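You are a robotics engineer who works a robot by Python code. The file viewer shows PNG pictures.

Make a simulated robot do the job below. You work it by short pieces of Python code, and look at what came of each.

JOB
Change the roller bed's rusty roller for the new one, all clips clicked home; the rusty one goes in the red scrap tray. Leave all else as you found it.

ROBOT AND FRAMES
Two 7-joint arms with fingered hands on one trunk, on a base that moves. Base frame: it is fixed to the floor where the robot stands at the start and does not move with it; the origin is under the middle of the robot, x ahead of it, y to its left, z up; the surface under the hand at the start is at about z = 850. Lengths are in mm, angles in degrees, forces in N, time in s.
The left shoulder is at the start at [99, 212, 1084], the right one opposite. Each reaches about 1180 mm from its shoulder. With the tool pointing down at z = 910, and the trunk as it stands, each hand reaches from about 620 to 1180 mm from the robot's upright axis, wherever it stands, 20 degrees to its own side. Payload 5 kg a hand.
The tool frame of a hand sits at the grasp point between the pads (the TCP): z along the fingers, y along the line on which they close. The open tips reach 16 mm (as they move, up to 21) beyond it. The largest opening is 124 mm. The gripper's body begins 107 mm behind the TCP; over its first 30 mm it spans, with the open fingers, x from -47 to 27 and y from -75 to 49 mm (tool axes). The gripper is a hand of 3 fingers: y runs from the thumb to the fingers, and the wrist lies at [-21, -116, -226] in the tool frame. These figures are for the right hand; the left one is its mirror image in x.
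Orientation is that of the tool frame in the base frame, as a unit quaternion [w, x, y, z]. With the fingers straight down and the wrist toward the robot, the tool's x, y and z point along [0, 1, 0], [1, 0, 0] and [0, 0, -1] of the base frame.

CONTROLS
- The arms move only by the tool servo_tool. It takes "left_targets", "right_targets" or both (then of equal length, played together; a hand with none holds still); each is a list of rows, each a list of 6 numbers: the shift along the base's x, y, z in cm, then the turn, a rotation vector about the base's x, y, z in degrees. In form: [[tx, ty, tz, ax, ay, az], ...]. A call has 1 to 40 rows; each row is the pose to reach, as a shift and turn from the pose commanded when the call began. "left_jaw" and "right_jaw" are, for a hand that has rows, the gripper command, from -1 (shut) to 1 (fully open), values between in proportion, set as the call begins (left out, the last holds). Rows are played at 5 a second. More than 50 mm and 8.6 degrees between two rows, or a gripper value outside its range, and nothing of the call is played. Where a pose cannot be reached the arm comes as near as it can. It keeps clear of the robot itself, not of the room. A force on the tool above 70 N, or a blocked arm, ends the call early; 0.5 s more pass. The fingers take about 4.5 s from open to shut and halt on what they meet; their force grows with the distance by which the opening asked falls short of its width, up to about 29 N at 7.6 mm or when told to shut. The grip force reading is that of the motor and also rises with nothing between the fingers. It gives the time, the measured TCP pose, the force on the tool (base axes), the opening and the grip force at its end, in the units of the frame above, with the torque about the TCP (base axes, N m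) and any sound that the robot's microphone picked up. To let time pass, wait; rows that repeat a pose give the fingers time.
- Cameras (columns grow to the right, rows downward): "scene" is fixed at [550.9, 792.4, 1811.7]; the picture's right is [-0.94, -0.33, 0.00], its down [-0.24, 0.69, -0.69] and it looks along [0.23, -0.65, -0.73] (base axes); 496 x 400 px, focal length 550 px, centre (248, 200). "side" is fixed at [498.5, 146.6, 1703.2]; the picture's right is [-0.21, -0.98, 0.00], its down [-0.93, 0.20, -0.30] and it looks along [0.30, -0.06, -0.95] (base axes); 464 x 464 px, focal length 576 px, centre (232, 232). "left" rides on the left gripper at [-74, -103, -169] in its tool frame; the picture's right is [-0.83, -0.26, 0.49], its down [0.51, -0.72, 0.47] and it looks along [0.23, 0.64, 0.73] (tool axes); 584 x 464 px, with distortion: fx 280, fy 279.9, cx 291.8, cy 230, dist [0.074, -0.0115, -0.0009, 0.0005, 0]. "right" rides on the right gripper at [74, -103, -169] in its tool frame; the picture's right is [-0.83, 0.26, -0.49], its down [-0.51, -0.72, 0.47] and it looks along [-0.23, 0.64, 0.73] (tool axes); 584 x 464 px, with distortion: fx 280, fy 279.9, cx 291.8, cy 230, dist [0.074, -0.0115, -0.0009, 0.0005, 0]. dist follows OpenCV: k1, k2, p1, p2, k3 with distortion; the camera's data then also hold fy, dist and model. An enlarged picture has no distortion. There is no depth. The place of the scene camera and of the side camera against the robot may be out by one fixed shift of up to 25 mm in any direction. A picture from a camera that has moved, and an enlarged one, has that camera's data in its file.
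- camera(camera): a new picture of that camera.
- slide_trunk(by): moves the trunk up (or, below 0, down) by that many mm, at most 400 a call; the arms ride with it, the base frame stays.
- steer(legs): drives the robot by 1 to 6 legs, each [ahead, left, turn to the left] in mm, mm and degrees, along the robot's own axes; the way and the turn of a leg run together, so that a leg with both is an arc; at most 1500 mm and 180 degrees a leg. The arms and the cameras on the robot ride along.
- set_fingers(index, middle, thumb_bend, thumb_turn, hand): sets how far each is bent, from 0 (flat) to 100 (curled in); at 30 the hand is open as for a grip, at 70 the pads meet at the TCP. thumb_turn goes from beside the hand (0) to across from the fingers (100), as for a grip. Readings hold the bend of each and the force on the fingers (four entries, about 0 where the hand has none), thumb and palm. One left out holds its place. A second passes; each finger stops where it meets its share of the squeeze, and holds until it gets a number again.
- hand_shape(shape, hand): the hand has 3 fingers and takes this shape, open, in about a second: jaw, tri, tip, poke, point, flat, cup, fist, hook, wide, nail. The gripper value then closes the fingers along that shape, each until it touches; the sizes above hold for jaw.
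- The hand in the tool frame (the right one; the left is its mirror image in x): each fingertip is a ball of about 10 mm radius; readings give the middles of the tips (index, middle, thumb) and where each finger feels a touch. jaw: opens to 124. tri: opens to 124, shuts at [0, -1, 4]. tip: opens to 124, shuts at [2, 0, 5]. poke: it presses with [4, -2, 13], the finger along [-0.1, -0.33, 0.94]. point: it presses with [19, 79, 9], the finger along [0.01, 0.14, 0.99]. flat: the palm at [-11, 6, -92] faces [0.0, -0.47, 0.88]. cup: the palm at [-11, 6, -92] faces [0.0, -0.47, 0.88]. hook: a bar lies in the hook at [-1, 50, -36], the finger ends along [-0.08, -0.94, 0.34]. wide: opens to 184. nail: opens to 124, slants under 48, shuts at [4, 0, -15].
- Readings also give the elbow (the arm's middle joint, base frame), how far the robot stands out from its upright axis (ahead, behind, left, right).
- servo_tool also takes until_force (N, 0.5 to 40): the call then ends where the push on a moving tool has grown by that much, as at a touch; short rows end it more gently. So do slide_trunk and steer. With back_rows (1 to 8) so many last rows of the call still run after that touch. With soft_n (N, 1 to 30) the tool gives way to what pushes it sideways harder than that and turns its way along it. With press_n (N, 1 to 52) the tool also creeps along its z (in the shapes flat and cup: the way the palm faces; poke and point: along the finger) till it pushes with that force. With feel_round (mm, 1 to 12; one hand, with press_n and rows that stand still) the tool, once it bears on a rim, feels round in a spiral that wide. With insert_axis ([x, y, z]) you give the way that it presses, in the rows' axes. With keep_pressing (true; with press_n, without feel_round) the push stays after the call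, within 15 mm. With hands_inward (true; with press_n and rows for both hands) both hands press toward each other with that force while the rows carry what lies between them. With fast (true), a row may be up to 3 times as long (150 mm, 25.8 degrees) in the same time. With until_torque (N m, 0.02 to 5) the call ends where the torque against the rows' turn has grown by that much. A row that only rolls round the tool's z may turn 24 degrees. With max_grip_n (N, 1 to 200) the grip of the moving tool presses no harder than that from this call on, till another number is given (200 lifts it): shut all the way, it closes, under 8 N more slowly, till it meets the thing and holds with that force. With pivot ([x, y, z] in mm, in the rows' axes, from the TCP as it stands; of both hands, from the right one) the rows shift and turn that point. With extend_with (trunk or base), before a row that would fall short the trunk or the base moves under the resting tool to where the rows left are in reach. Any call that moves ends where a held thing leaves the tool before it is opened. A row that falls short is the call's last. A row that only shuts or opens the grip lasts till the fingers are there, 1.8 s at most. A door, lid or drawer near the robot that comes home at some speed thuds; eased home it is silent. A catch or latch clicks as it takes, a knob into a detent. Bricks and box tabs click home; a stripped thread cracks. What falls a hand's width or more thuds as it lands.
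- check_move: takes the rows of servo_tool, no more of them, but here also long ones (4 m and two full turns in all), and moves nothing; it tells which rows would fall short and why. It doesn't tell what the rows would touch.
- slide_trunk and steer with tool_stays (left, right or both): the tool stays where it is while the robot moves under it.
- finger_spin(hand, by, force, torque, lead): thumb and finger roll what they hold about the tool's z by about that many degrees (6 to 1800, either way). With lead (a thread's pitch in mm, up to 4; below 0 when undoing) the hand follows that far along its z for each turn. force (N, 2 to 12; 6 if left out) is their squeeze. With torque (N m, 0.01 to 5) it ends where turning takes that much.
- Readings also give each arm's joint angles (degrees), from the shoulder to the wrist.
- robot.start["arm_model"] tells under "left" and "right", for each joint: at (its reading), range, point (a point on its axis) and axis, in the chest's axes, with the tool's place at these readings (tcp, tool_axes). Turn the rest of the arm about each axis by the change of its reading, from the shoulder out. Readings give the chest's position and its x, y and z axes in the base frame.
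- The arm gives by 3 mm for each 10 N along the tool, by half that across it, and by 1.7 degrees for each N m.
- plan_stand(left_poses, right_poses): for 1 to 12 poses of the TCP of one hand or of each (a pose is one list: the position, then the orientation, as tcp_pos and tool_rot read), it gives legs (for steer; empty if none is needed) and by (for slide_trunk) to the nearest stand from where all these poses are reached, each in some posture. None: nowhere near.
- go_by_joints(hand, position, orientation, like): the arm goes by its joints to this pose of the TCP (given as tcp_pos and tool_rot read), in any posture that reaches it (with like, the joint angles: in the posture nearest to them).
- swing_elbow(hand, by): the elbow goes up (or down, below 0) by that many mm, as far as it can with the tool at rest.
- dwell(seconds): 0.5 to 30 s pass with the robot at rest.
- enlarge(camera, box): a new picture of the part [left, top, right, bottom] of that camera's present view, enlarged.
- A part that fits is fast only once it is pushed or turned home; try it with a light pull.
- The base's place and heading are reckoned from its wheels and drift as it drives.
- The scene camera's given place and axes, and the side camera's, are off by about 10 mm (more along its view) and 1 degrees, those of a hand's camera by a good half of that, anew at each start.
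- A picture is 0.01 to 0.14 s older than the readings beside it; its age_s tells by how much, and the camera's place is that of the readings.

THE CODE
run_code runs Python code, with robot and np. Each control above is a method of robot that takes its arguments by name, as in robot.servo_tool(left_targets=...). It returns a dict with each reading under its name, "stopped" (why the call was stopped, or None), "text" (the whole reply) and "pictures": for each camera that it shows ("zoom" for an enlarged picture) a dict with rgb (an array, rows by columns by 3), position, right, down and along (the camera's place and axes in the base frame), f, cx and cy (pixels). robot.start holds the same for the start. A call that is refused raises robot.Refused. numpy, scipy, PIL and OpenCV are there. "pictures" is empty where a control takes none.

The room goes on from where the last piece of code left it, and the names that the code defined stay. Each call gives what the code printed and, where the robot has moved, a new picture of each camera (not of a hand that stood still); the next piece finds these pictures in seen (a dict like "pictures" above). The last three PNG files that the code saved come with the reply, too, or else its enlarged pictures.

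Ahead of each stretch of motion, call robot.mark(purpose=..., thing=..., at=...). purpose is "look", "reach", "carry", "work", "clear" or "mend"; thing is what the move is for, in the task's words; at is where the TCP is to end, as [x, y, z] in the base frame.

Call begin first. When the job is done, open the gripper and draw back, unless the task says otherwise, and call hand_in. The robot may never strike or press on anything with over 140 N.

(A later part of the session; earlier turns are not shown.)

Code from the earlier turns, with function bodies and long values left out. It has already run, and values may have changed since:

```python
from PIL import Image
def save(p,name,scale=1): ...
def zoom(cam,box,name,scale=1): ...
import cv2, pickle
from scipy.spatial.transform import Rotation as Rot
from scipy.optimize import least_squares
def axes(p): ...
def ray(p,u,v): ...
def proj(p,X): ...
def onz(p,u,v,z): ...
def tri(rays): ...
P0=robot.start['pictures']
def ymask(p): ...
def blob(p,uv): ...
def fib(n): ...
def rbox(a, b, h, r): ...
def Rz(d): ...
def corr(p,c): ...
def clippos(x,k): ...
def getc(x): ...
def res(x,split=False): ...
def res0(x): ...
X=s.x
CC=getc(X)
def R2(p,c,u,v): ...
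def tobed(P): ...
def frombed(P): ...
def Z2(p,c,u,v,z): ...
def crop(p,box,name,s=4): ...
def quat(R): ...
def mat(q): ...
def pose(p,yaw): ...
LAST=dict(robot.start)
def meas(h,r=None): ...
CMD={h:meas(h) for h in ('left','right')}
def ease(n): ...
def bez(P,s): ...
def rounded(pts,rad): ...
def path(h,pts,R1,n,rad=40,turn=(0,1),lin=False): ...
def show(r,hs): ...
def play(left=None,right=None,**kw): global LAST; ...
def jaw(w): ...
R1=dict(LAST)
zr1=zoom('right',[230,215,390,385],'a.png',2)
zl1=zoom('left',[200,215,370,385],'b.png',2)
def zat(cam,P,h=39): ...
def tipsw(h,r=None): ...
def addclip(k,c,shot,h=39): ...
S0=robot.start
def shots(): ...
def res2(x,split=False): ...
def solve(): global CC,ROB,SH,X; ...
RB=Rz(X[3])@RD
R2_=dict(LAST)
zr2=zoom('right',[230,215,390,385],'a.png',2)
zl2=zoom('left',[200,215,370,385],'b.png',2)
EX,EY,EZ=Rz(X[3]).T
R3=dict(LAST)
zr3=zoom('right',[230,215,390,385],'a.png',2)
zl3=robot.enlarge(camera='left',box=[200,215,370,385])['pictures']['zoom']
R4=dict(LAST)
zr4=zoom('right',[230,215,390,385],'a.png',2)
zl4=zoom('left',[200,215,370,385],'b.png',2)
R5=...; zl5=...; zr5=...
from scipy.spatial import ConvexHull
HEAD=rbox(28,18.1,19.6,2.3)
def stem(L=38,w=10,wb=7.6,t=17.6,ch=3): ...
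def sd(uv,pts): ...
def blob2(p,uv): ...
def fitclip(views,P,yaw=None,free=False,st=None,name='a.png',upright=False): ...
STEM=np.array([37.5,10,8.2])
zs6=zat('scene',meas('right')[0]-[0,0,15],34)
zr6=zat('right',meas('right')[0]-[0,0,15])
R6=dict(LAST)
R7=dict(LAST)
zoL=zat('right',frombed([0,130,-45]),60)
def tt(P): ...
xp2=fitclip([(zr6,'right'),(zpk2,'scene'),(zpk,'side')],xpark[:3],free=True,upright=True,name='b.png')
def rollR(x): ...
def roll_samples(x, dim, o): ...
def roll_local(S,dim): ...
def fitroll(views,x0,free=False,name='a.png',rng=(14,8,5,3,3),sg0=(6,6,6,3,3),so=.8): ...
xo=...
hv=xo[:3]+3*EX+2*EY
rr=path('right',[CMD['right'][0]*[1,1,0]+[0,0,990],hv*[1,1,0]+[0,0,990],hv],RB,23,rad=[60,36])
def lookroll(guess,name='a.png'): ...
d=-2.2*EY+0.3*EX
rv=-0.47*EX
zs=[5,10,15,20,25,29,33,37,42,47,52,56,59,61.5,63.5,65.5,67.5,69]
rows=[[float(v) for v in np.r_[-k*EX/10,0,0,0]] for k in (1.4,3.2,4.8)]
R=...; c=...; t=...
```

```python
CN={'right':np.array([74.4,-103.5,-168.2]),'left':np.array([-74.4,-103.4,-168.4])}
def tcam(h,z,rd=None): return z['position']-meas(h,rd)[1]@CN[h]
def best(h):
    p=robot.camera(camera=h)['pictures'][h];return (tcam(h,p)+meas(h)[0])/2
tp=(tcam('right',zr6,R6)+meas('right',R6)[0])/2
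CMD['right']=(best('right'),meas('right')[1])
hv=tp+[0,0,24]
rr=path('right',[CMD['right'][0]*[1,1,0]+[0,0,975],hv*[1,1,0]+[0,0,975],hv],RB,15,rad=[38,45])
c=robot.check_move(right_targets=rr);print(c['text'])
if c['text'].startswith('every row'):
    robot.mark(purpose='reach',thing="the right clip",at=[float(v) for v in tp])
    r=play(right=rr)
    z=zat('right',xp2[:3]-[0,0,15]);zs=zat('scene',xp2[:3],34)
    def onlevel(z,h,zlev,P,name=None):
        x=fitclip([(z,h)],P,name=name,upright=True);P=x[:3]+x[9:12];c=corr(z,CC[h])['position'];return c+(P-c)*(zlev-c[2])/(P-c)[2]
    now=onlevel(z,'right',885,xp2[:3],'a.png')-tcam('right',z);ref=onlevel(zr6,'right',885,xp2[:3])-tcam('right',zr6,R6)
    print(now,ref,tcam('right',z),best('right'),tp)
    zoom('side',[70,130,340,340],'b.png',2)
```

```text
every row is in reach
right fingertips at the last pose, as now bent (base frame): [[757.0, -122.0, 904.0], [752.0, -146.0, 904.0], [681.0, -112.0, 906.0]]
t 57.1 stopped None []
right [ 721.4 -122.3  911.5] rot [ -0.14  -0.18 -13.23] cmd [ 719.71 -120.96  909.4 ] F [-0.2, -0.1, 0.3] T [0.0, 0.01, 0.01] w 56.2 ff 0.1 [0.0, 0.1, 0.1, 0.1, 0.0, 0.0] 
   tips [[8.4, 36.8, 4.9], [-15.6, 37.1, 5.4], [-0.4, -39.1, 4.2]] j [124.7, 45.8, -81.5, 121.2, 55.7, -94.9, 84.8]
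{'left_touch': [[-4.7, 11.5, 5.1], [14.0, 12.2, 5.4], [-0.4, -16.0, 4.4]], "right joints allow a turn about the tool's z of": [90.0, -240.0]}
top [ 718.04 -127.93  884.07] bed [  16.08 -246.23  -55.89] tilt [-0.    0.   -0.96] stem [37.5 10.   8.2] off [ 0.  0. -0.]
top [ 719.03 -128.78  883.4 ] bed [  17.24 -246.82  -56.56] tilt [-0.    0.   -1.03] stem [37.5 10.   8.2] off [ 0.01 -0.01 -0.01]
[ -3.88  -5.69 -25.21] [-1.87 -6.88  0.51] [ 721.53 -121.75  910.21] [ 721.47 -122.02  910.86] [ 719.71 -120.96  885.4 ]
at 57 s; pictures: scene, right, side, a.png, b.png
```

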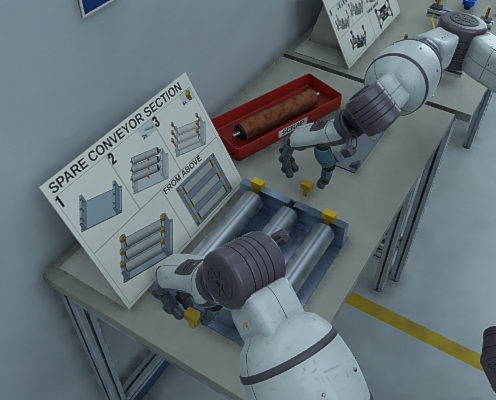

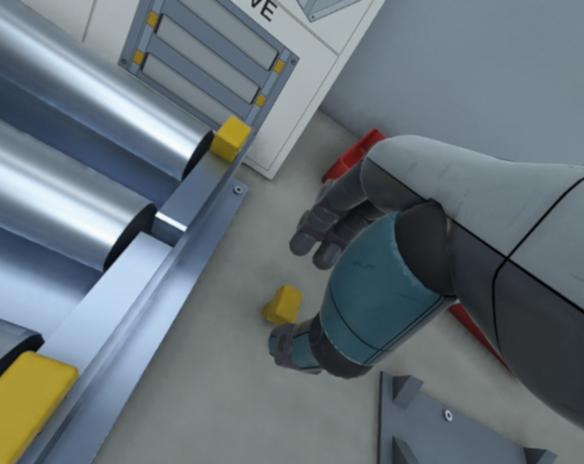

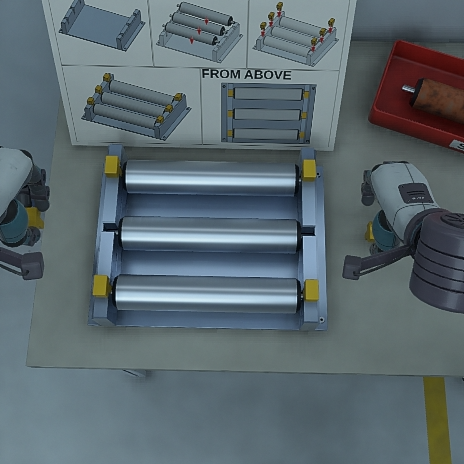

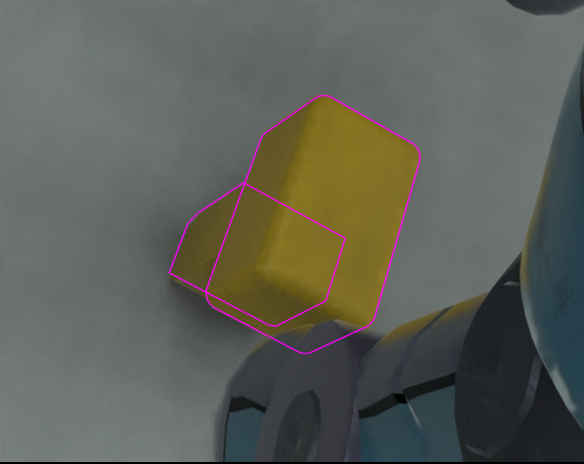

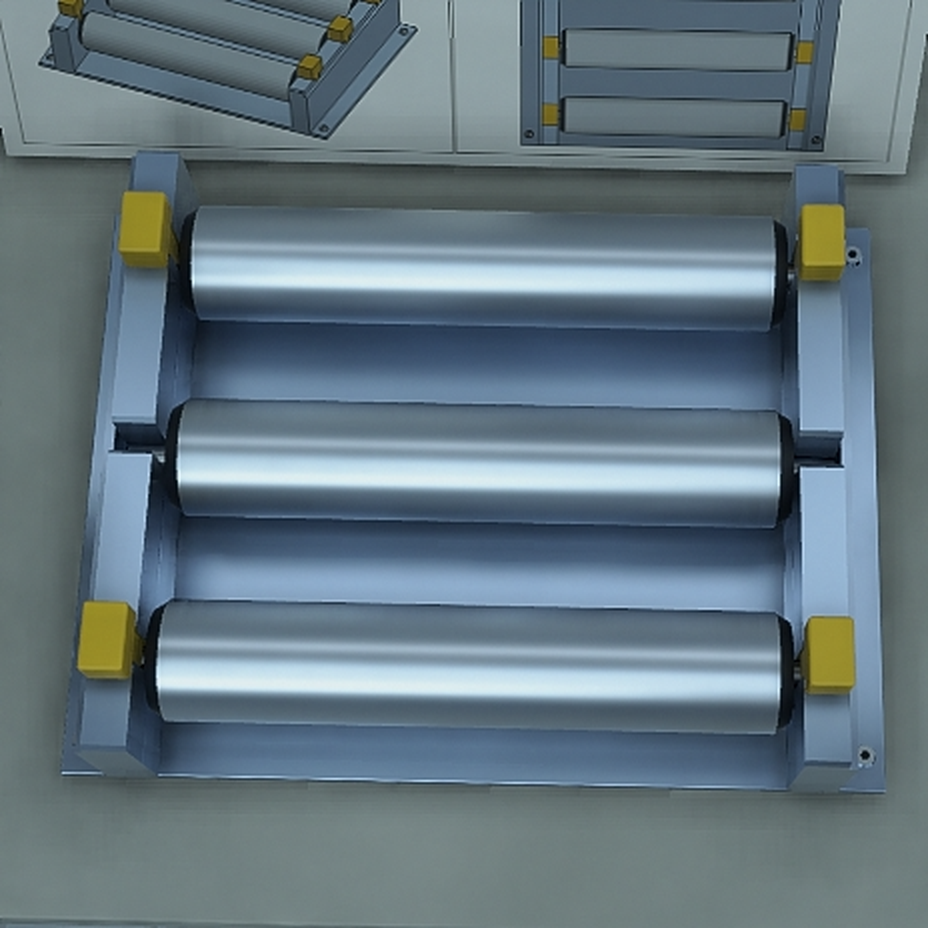

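```python
CMD['right']=(best('right'),meas('right')[1])
g=CMD['right'][0]+(now-ref)+[0,0,1.0]-0.8*EY
robot.mark(purpose='reach',thing="the right clip",at=[float(v) for v in g])
r=play(right=path('right',[g],RB,4),right_jaw=jaw(40))
z=zat('right',xp2[:3]-[0,0,15]);now=onlevel(z,'right',885,xp2[:3])-tcam('right',z);e=Rz(X[3]).T@(now-ref);print('offset',e)
if abs(e[0])<2 and abs(e[1]-.8)<2 and abs(e[2]+1)<2:
    r=play(right=[[0]*6],right_jaw=-1,max_grip_n=24)
zr8=zoom('right',[230,215,390,385],'a.png',2);zs8=zat('scene',xp2[:3],34);save(zs8,'b.png',2)
```

```text
t 58.4 stopped None []
right [ 718.8 -120.8  883.9] rot [  0.14   0.18 -13.81] cmd [ 719.26 -121.61  886.14] F [0.7, 0.1, 0.9] T [0.02, 0.03, -0.04] w 40.9 ff 0.0 [0.0, 0.0, 0.0, 0.1, 0.0, 0.0] 
   tips [[8.7, 29.1, 4.6], [-15.4, 29.2, 4.7], [0.5, -30.8, 4.2]] j [122.3, 45.9, -82.2, 121.6, 53.5, -94.0, 86.2]
{'left_touch': [[-4.0, 12.1, 4.4], [14.3, 12.8, 4.6], [0.0, -16.5, 3.8]], "right joints allow a turn about the tool's z of": [90.0, -250.0]}
top [ 718.51 -128.35  882.  ] bed [  16.64 -246.53  -57.95] tilt [-0.   -0.   -0.76] stem [37.5 10.   8.2] off [ 0.   -0.   -0.02]
offset [0.72 0.39 1.5 ]
at 58 s; pictures: scene, right, side, a.png, b.png
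```

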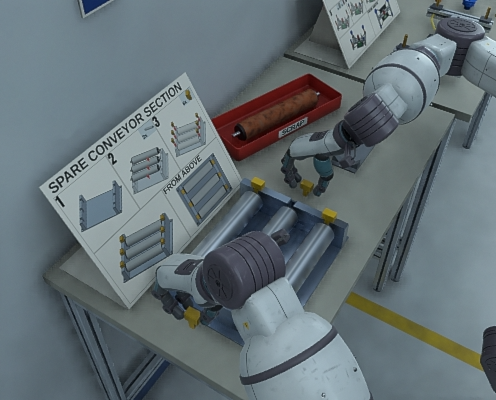

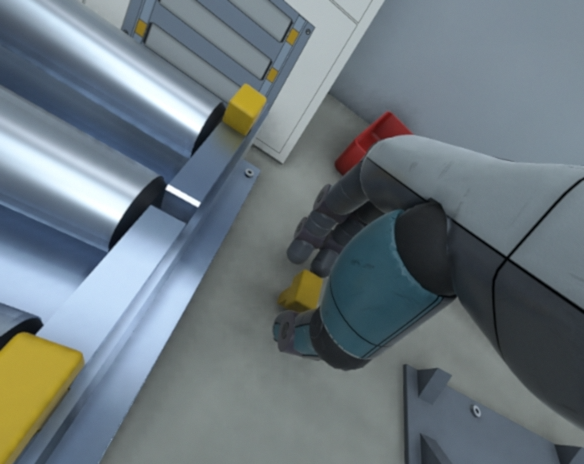

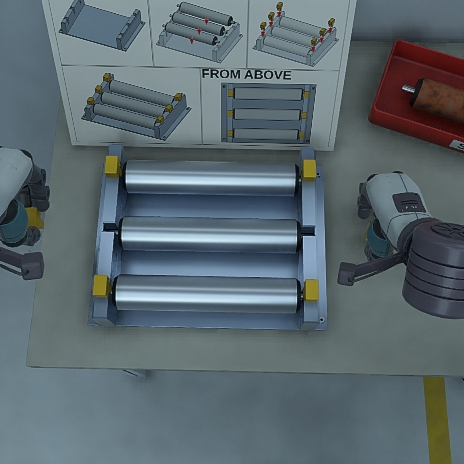

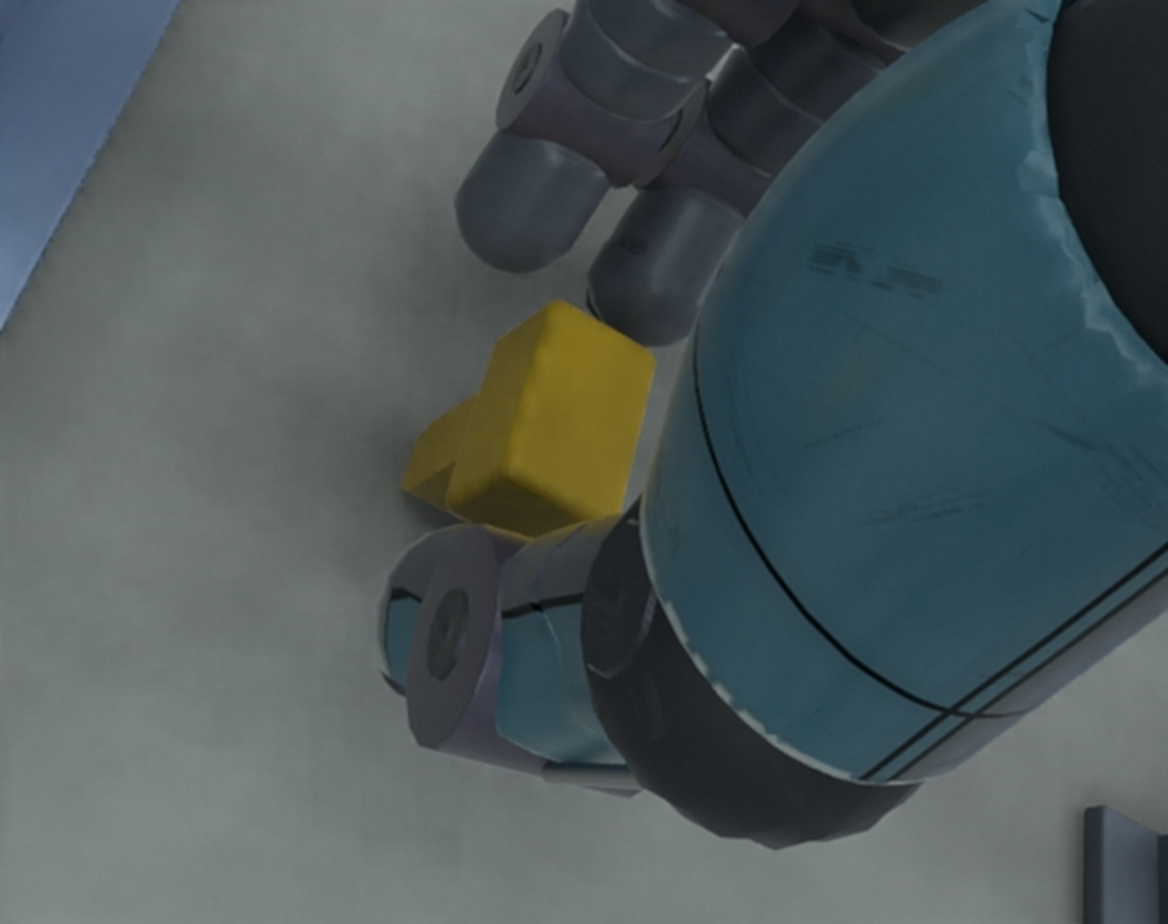

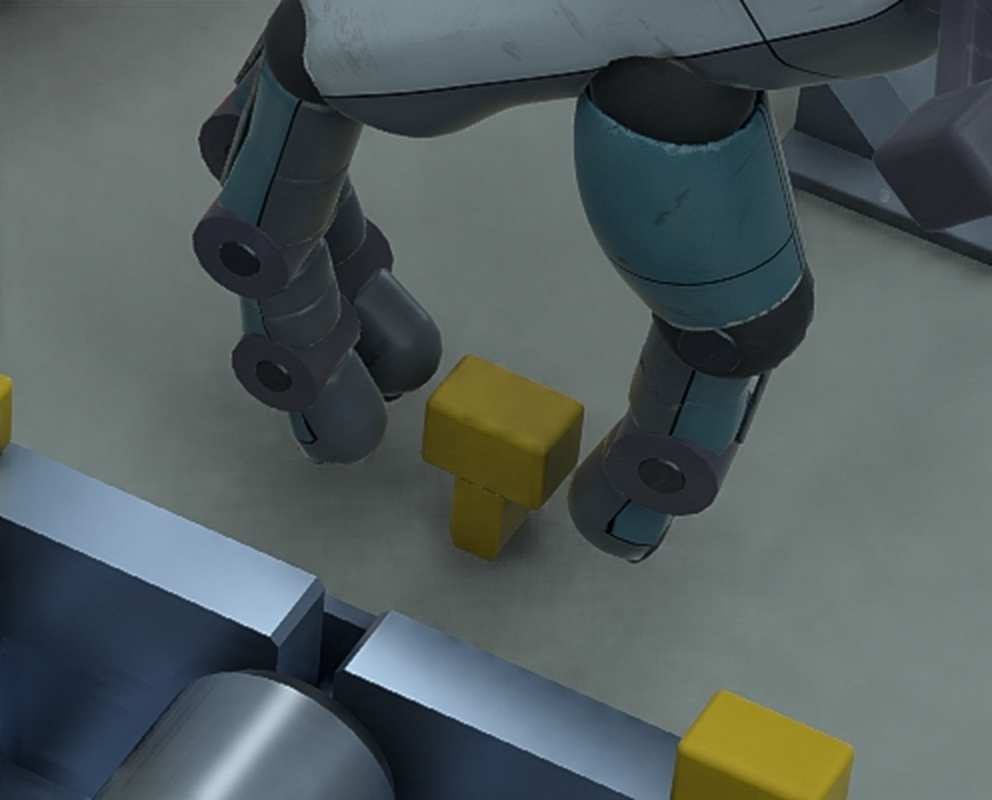

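```python
CMD['right']=(best('right'),RB)
g=CMD['right'][0]+[0,0,2.2]-0.7*EY+0.5*EX
robot.mark(purpose='reach',thing="the right clip",at=[float(v) for v in g])
r=play(right=path('right',[g],None,1)*4,right_jaw=-1,max_grip_n=24)
zr8=zoom('right',[230,215,390,385],'a.png',2);zs8=zat('scene',xp2[:3],34);save(zs8,'b.png',2)
zl8=zoom('left',[200,215,370,385],'c.png',2)
```

```text
t 59.7 stopped None []
right [ 718.9 -122.2  887. ] rot [  0.14   0.18 -13.81] cmd [ 718.79 -121.11  885.65] F [-0.6, 0.6, 0.3] T [-0.01, 0.02, -0.01] w 24.5 ff 18.3 [0.4, 1.3, 0.1, 0.1, 1.6, 0.0] 
   tips [[9.3, 18.1, 4.3], [-15.5, 20.0, 3.8], [0.5, -23.8, 3.3]] j [122.5, 46.0, -81.9, 121.6, 53.8, -94.1, 85.9]
{'left_mean force': [-0.01, -0.1, -0.25], 'left_touch': [[-4.4, 11.8, 5.0], [13.6, 12.2, 5.6], [0.3, -16.1, 4.1]], 'right_mean force': [-0.11, 0.16, 0.36], 'right_touch': [[1.0, 13.7, 3.9], [-13.7, 12.9, 4.0], [-0.9, -14.0, 2.5]], "right joints allow a turn about the tool's z of": [90.0, -250.0]}
at 60 s; pictures: scene, right, side, a.png, b.png, c.png
```

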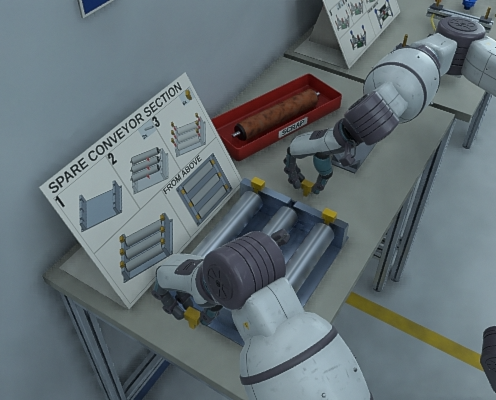

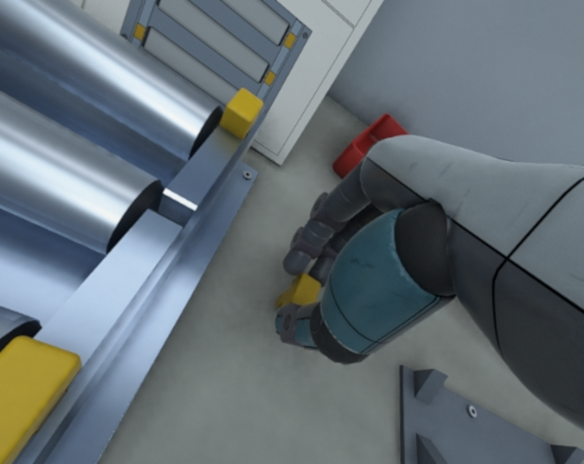

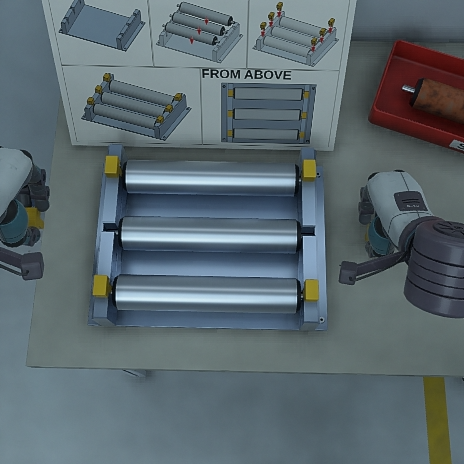

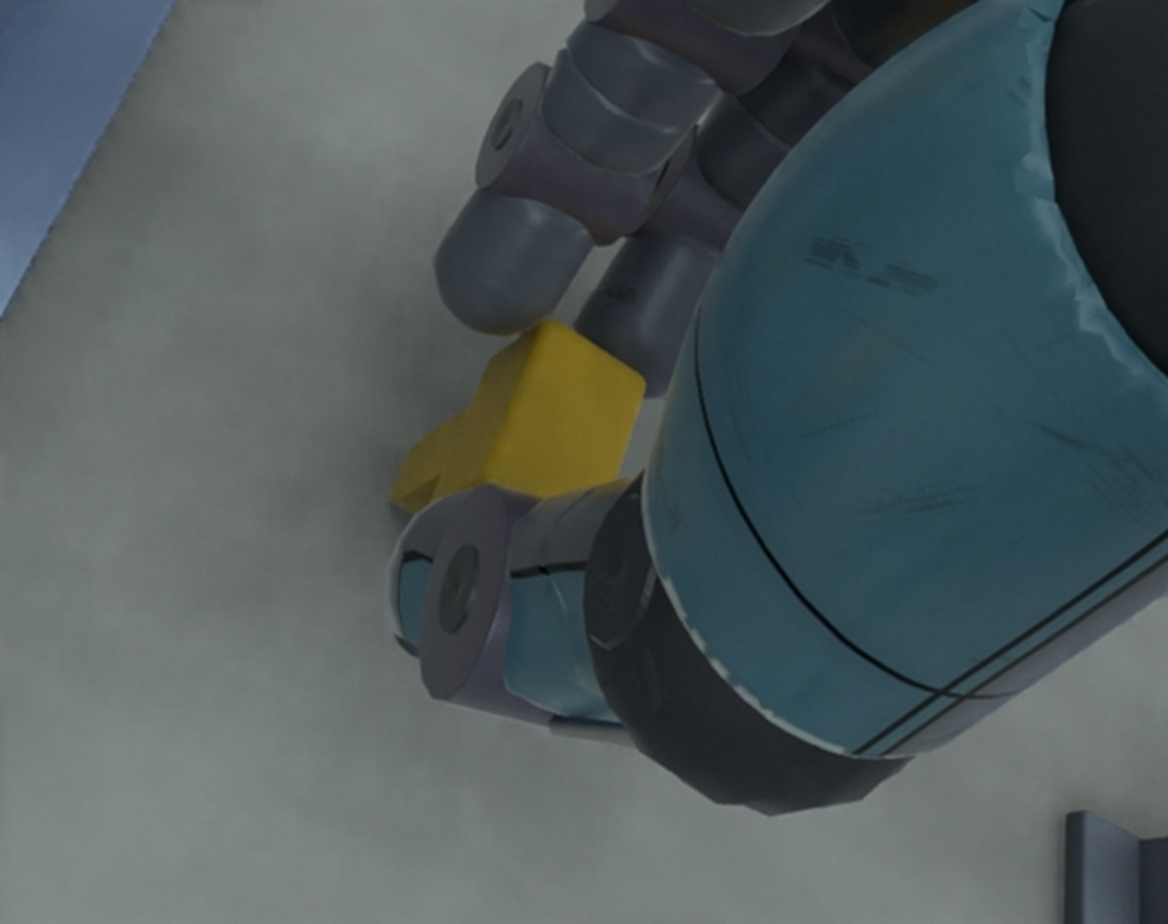

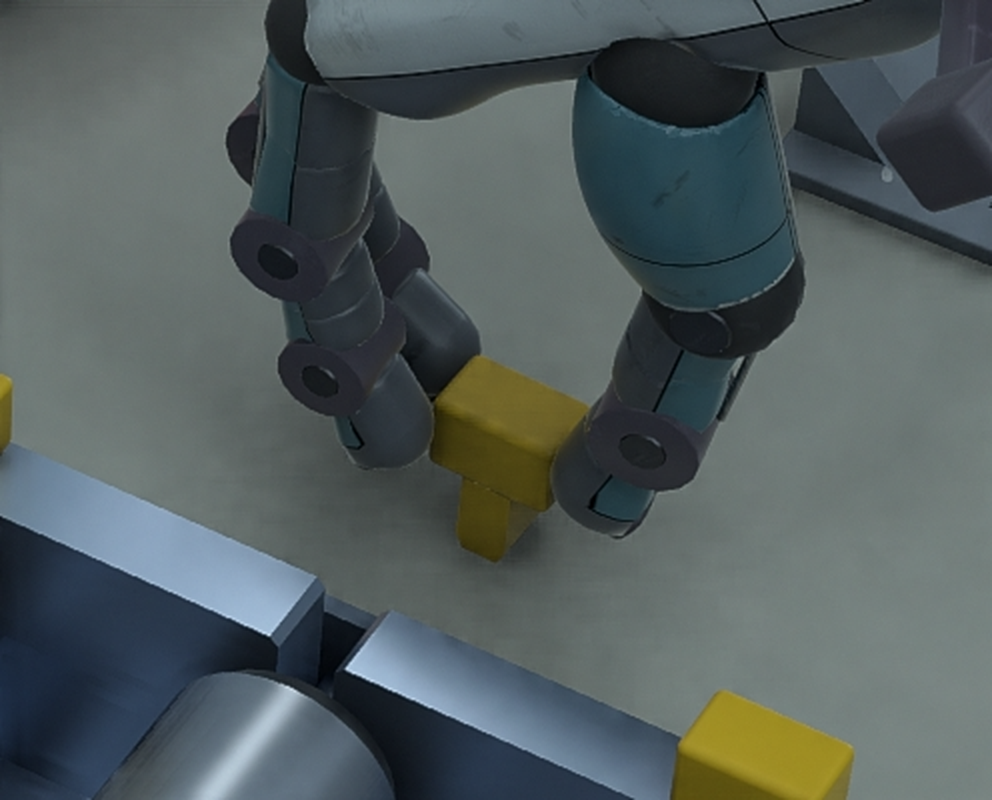

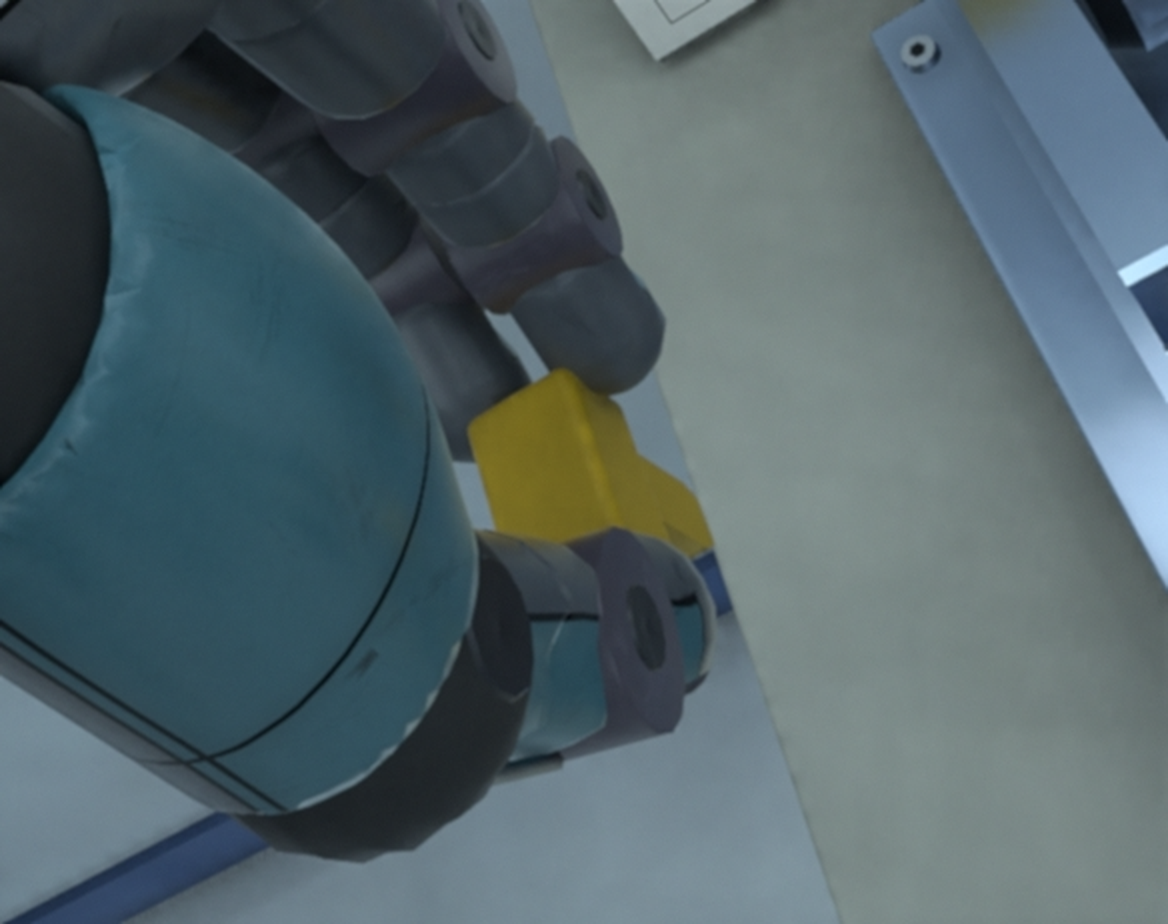

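```python
r=play(right=[[0]*6],right_jaw=-1,max_grip_n=24)
def lookclip(h,name='a.png',yaw=None):
    t,R=meas(h);zh=zat(h,t-[0,0,15]);zs=zat('scene',t-[0,0,15],34);tc_=tcam(h,zh)
    x=fitclip([(zh,h),(zs,'scene')],tc_+R@([-6,-1.5,0] if h=='right' else [4.3,-2,0]),name=name,yaw=yaw);print(' in hand',R.T@(x[:3]+x[9:12]-tc_));return x,x[:3]+x[9:12]-tc_
if r['right_finger forces'][4]>8:
    xr,offR=lookclip('right')
    CMD['left']=(best('left'),RB);CMD['right']=(best('right'),RB)
    hL=clippos(X,'LM')-RB@[4.3,-2,0]+[0,0,28];hR=clippos(X,'RM')-offR+[0,0,28]
    RR=Rz(-np.clip(xr[5],-6,6))@RB
    rr=path('right',[CMD['right'][0]*[1,1,0]+[0,0,982],hR+[0,0,13],hR],RR,12,rad=[50,14]);rl=path('left',[hL+[0,0,18],hL],RB,12,rad=25)
    robot.mark(purpose='carry',thing="the two clips, to the new roller's slots",at=[float(v) for v in hR])
    r=play(left=rl,right=rr)
    xl,offL=lookclip('left','b.png');xr,offR=lookclip('right','c.png')
```

```text
t 60.3 stopped None []
right [ 719.  -122.2  887. ] rot [  0.14   0.18 -13.81] cmd [ 718.79 -121.11  885.65] F [-0.5, -0.5, -0.5] T [-0.02, 0.0, 0.0] w 20.3 ff 16.6 [4.1, 10.2, 0.1, 0.0, 12.7, 0.0] 
   tips [[8.1, 12.1, 2.7], [-15.9, 20.4, 5.2], [2.7, -17.9, 2.4]] j [122.5, 46.0, -81.9, 121.6, 53.7, -94.1, 85.9]
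{'left_mean force': [0.13, 0.25, -0.21], 'left_touch': [[-3.5, 11.4, 5.3], [14.4, 11.7, 5.3], [0.1, -16.5, 3.7]], 'right_mean force': [0.21, 0.02, 0.51], 'right_touch': [[0.7, 9.9, 2.4], [-13.9, 15.1, 4.9], [0.4, -10.5, 2.7]], "right joints allow a turn about the tool's z of": [90.0, -250.0]}
top [ 723.87 -133.15  877.87] bed [  22.97 -249.94  -62.08] tilt [ -7.43   4.86 -23.27] stem [37.5 10.   8.2] off [ 0.18 -0.05 -0.07 -0.12  0.   -0.  ]
 in hand [-10.98   8.6    9.23]
t 63.0 stopped None []
left [793.8 248.5 969.3] rot [  0.05   0.25 -13.49] cmd [794.6  248.77 967.95] F [0.3, -0.4, 0.1] T [-0.01, -0.02, 0.02] w 20.3 ff 16.8 [11.1, 6.8, 0.1, 0.1, 16.8, 0.1] 
   tips [[-7.9, 17.7, 5.2], [15.3, 19.1, 4.9], [0.3, -24.1, 4.2]] j [100.8, 49.0, -41.1, 107.5, 60.9, -90.6, 29.3]
right [721.6 -10.7 977.5] rot [ 0.01 -0.16 -8.03] cmd [721.13 -10.36 977.24] F [0.3, -0.2, -0.3] T [0.0, -0.02, 0.0] w 17.6 ff 23.7 [4.3, 17.2, 0.1, 0.1, 20.1, 0.0] 
   tips [[9.0, 9.0, 2.9], [-14.9, 21.1, 4.3], [1.2, -18.1, 3.4]] j [129.9, 32.9, -78.9, 115.4, 60.7, -99.2, 84.9]
{'left_touch': [[-3.8, 12.2, 4.9], [13.8, 11.5, 4.3], [-0.5, -16.9, 4.1]], 'right_touch': [[1.9, 7.0, 3.2], [-12.5, 14.6, 5.5], [-0.8, -10.2, 3.1]], "left joints allow a turn about the tool's z of": [190.0, -160.0], "right joints allow a turn about the tool's z of": [120.0, -240.0]}
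top [792.3  252.12 970.13] bed [ -1.03 140.62  30.18] tilt [2.19 0.25 2.64] stem [37.5 10.   8.2] off [ 0.22  0.36 -0.13 -0.22 -0.36  0.14]
 in hand [ 4.49 -1.08 -1.08]
top [725.02 -23.62 972.55] bed [  -1.64 -143.2    32.59] tilt [ -1.94   2.88 -10.59] stem [37.5 10.   8.2] off [ 0.53 -0.63  0.64 -0.49  0.58 -0.68]
 in hand [-12.11   5.     4.6 ]
at 63 s; pictures: scene, right, left, side, a.png, b.png, c.png
```

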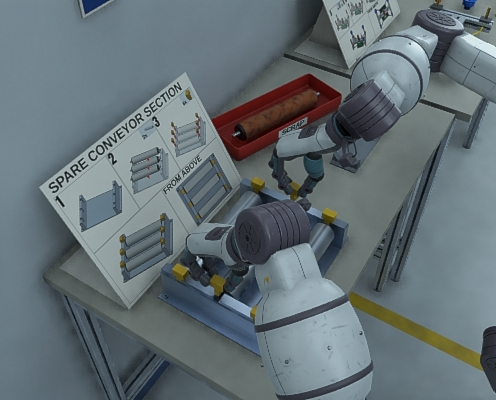

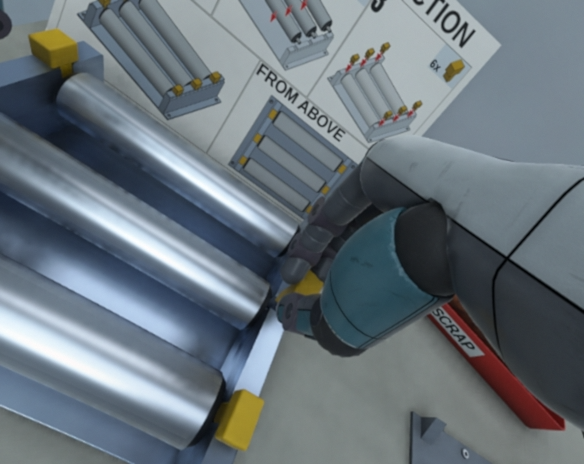

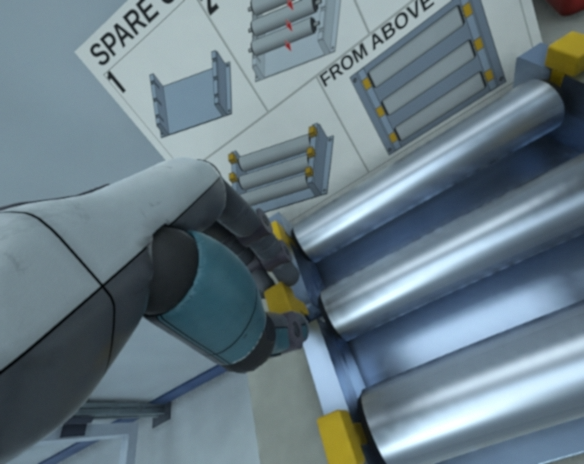

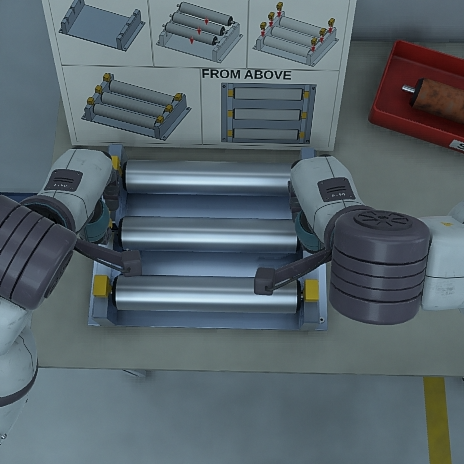

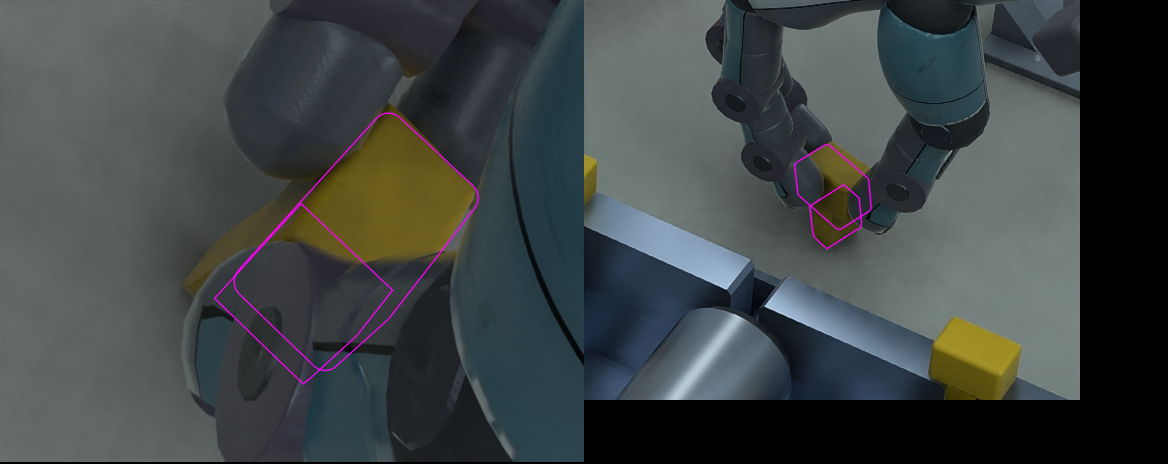

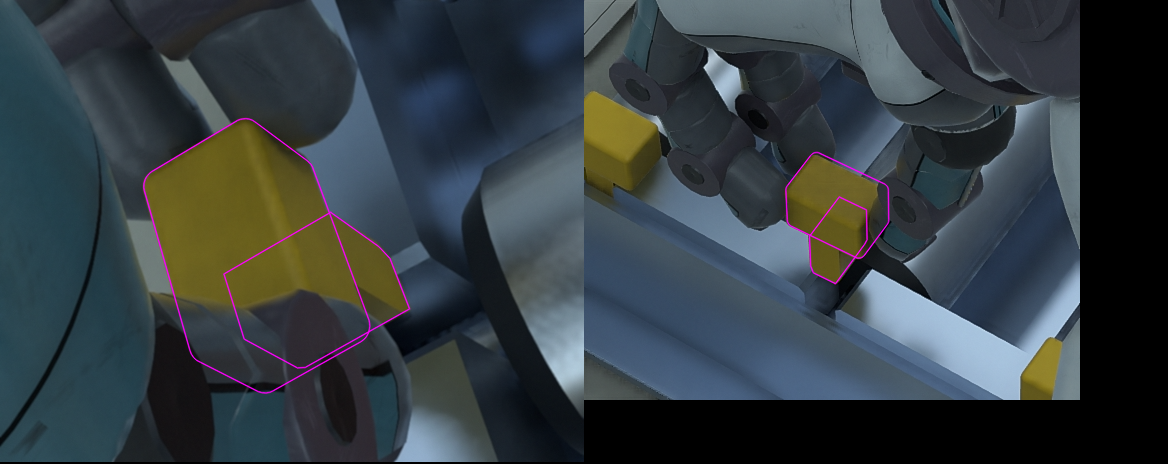

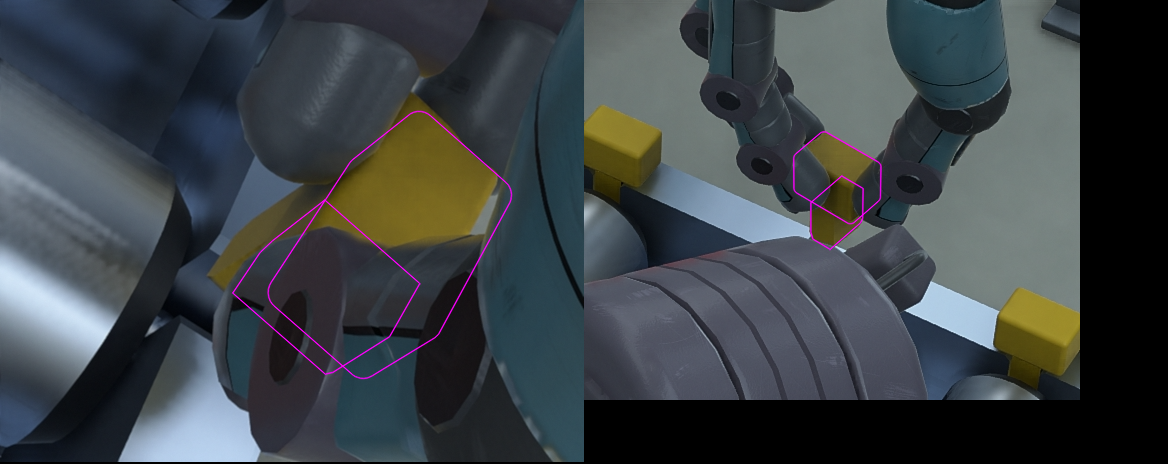

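```python
t,R=meas('right');R9=dict(LAST)
zh9=zat('right',t-[0,0,15]);zs9=zat('scene',t-[0,0,15],34);zd9=zat('side',t-[0,0,15])
def bright(p,name,g=1.7):
    im=np.clip(np.asarray(p['rgb']).astype(float)*g,0,255).astype('uint8');im=Image.fromarray(im);im.resize((im.width*2,im.height*2),Image.LANCZOS).save(name)
bright(zh9,'a.png');bright(zs9,'b.png');bright(zd9,'c.png',1.3)
```

```text
at 63 s; pictures: a.png, b.png, c.png
```

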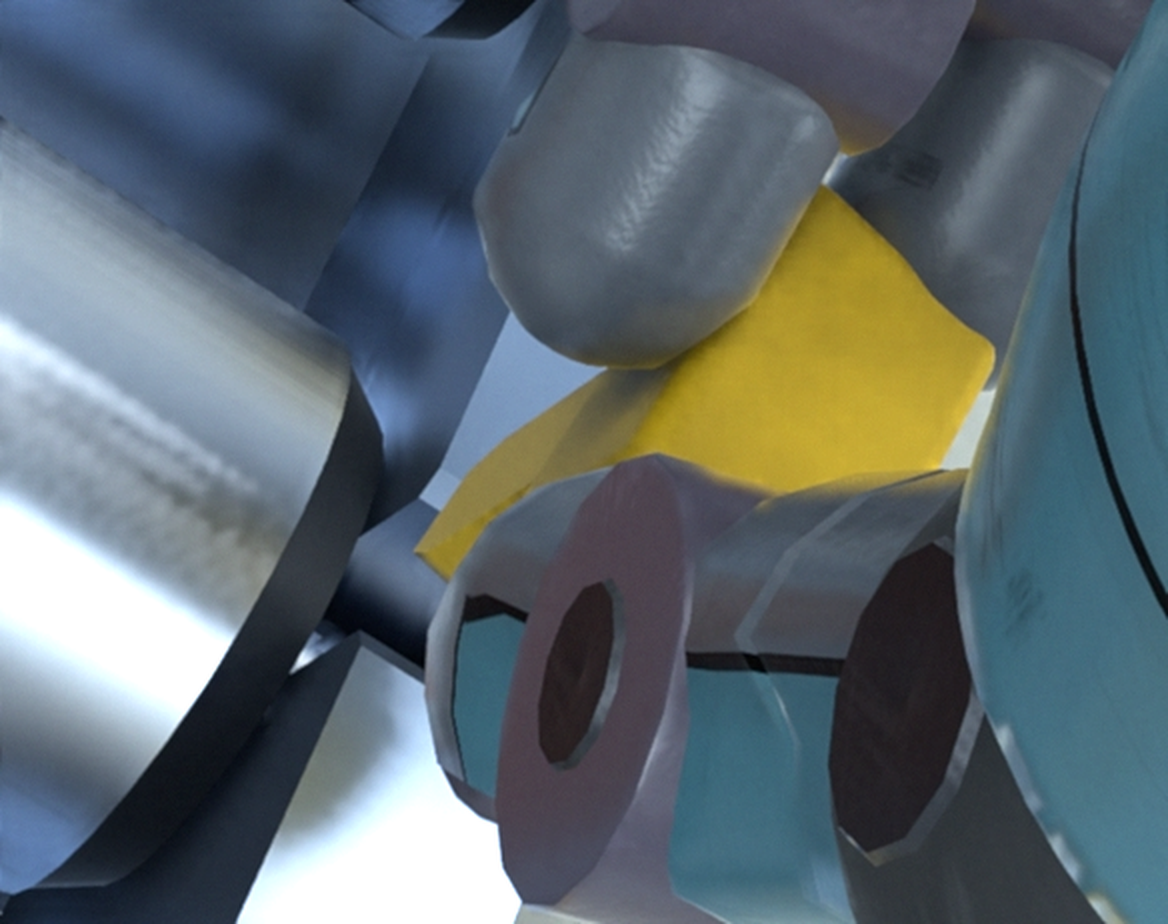

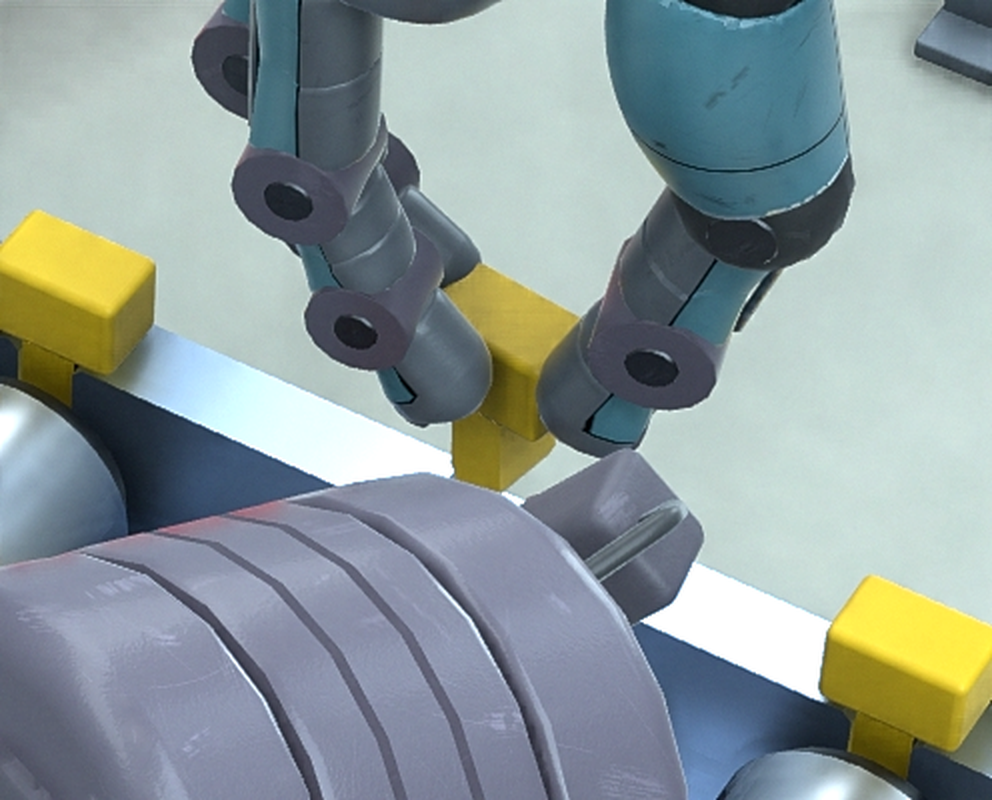

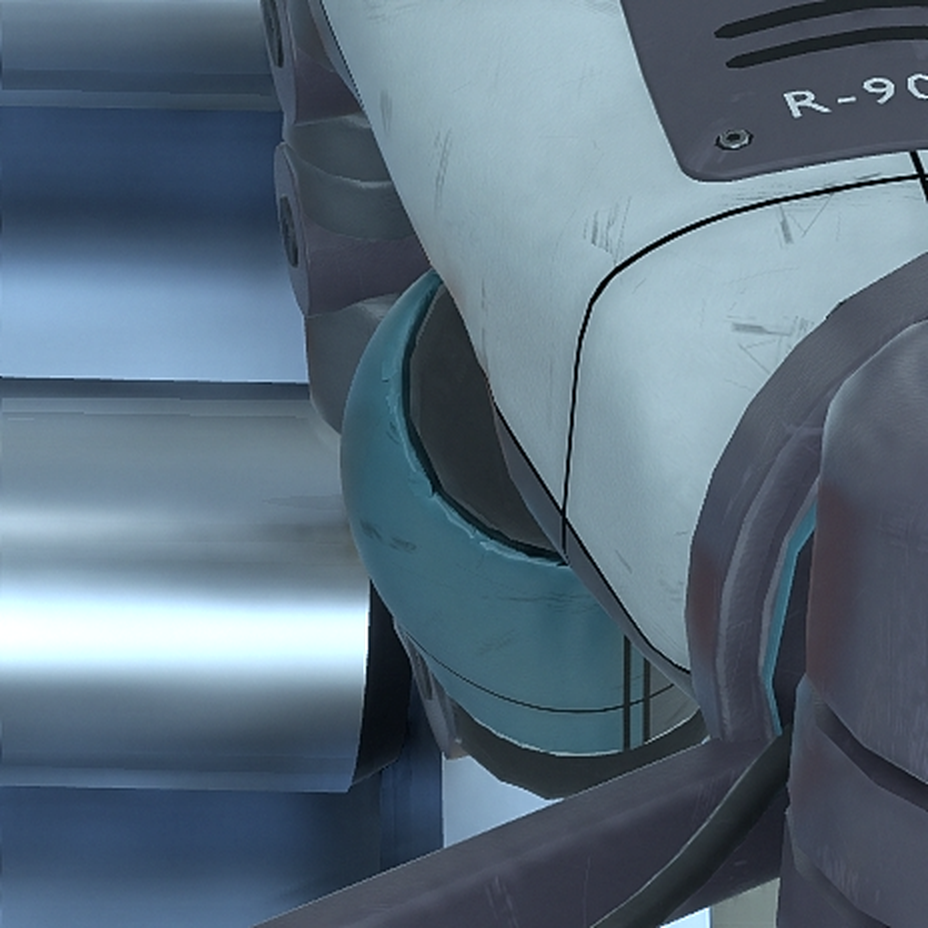

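```python
def px(a): return (np.array(a,float)+.5)/2-.5
def fitman(views,P,yaw0,st=None,name='a.png',free=False):
    st=STEM if st is None else st
    V=[corr(v['p'],CC[v['c']]) for v in views]
    def W(x,i,B): return proj(V[i],np.array(B,float)@(Rz(X[3]+x[5])@Rot.from_rotvec([x[3],x[4],0],degrees=True).as_matrix()).T+x[:3]+x[9+3*i:12+3*i])
    def f(x):
        e=[];L,w,wb=x[6:9]
        key={'fn':[-wb/2,8.8,-L],'ff':[wb/2,8.8,-L]};ln={'snear':[[-w/2,8.8,-20],[-w/2,8.8,-30]]}
        for i,v in enumerate(views):
            if 'head' in v: e+=list(sd(W(x,i,HEAD),px(v['head'])))
            if 'stem' in v: e+=list(sd(W(x,i,stem(L,w,wb)),px(v['stem'])))
            for k in key:
                if k in v: e+=list(W(x,i,[key[k]])[0]-px(v[k]))
            for k in ln:
                if k in v:
                    a,b=W(x,i,ln[k]);n=np.array([a[1]-b[1],b[0]-a[0]]);e+=list((px(v[k])-a)@n/np.linalg.norm(n))
        return np.r_[np.array(e)/.8,(x[6:9]-st)/(2 if free else .01),x[9:]/.7]
    s=least_squares(f,np.r_[P,0,0,yaw0,st,np.zeros(3*len(V))]);x=s.x;ims=[]
    for i,q in enumerate(V):
        im=np.clip(np.asarray(q['rgb'])*1.6,0,255).astype('uint8').copy()
        for B in (HEAD,stem(*x[6:9])):
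            uv=W(x,i,B);cv2.polylines(im,[np.int32(uv[ConvexHull(uv).vertices]*16)],True,(255,0,255),1,cv2.LINE_AA,4)
        T=np.zeros((464,584,3),'uint8');T[:im.shape[0],:im.shape[1]]=im;ims.append(T)
    if name: Image.fromarray(np.hstack(ims)).save(name)
    Rc=Rz(X[3]+x[5])@Rot.from_rotvec([x[3],x[4],0],degrees=True).as_matrix()
    print('top',tobed(x[:3]),'foot',tobed(x[:3]+Rc@[0,0,-x[6]]),'rot',x[3:6],'stem',x[6:9],'off',x[9:],'rms',np.sqrt(np.mean(s.fun**2)),'sd',np.sqrt(np.diag(np.linalg.inv(s.jac.T@s.jac)))[:6]);return x,Rc
xref,_=fitman([dict(p=zr6,c='right',head=[(760,230),(910,320),(926,400),(858,670),(610,296),(700,233),(580,335),(490,620),(510,690),(600,735)],stem=[(470,472),(540,423),(410,638),(470,668)],fn=(385,622),ff=(418,520)),
 dict(p=zs6,c='scene',head=[(505,300),(595,340),(455,335),(485,302),(446,380),(460,407),(545,446),(605,380)],stem=[(475,425),(473,470),(520,495),(550,460)],snear=[(526,442),(524,485)],fn=(514,502))],xp2[:3],0,free=True,name='b.png')
STEM=xref[6:9].copy()
x9,Rc=fitman([dict(p=zh9,c='right',head=[(993,350),(985,387),(943,467),(835,193),(537,478),(597,388)],stem=[(520,427),(595,377),(443,577)],fn=(414,551),ff=(472,467)),
 dict(p=zs9,c='scene',head=[(492,267),(577,315),(448,287),(473,268),(483,413),(528,439)],stem=[(452,425),(453,460),(508,486),(550,450)],snear=[(501,430),(501,482)])],t+R@[-7,1,0],-12)
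print(R.T@(x9[:3]-best('right')))
```

```text
top [  15.48 -246.04  -54.31] foot [  15.09 -246.75  -92.41] rot [-1.09  0.57 -1.04] stem [38.11 10.96  8.1 ] off [ 0.55  0.18  0.1  -0.55 -0.18 -0.1 ] rms 1.0060334419455703 sd [0.53 0.68 0.72 0.32 0.49 0.3 ]
top [  -3.97 -139.47   37.15] foot [  -5.65 -139.29   -0.92] rot [ -0.18   2.53 -10.17] stem [38.11 10.96  8.1 ] off [ 0.76 -0.01  0.43 -0.76  0.01 -0.43] rms 0.9612900811569923 sd [0.63 0.83 0.89 0.26 0.47 0.44]
[-8.    2.84  0.54]
at 63 s; pictures: b.png, a.png
```

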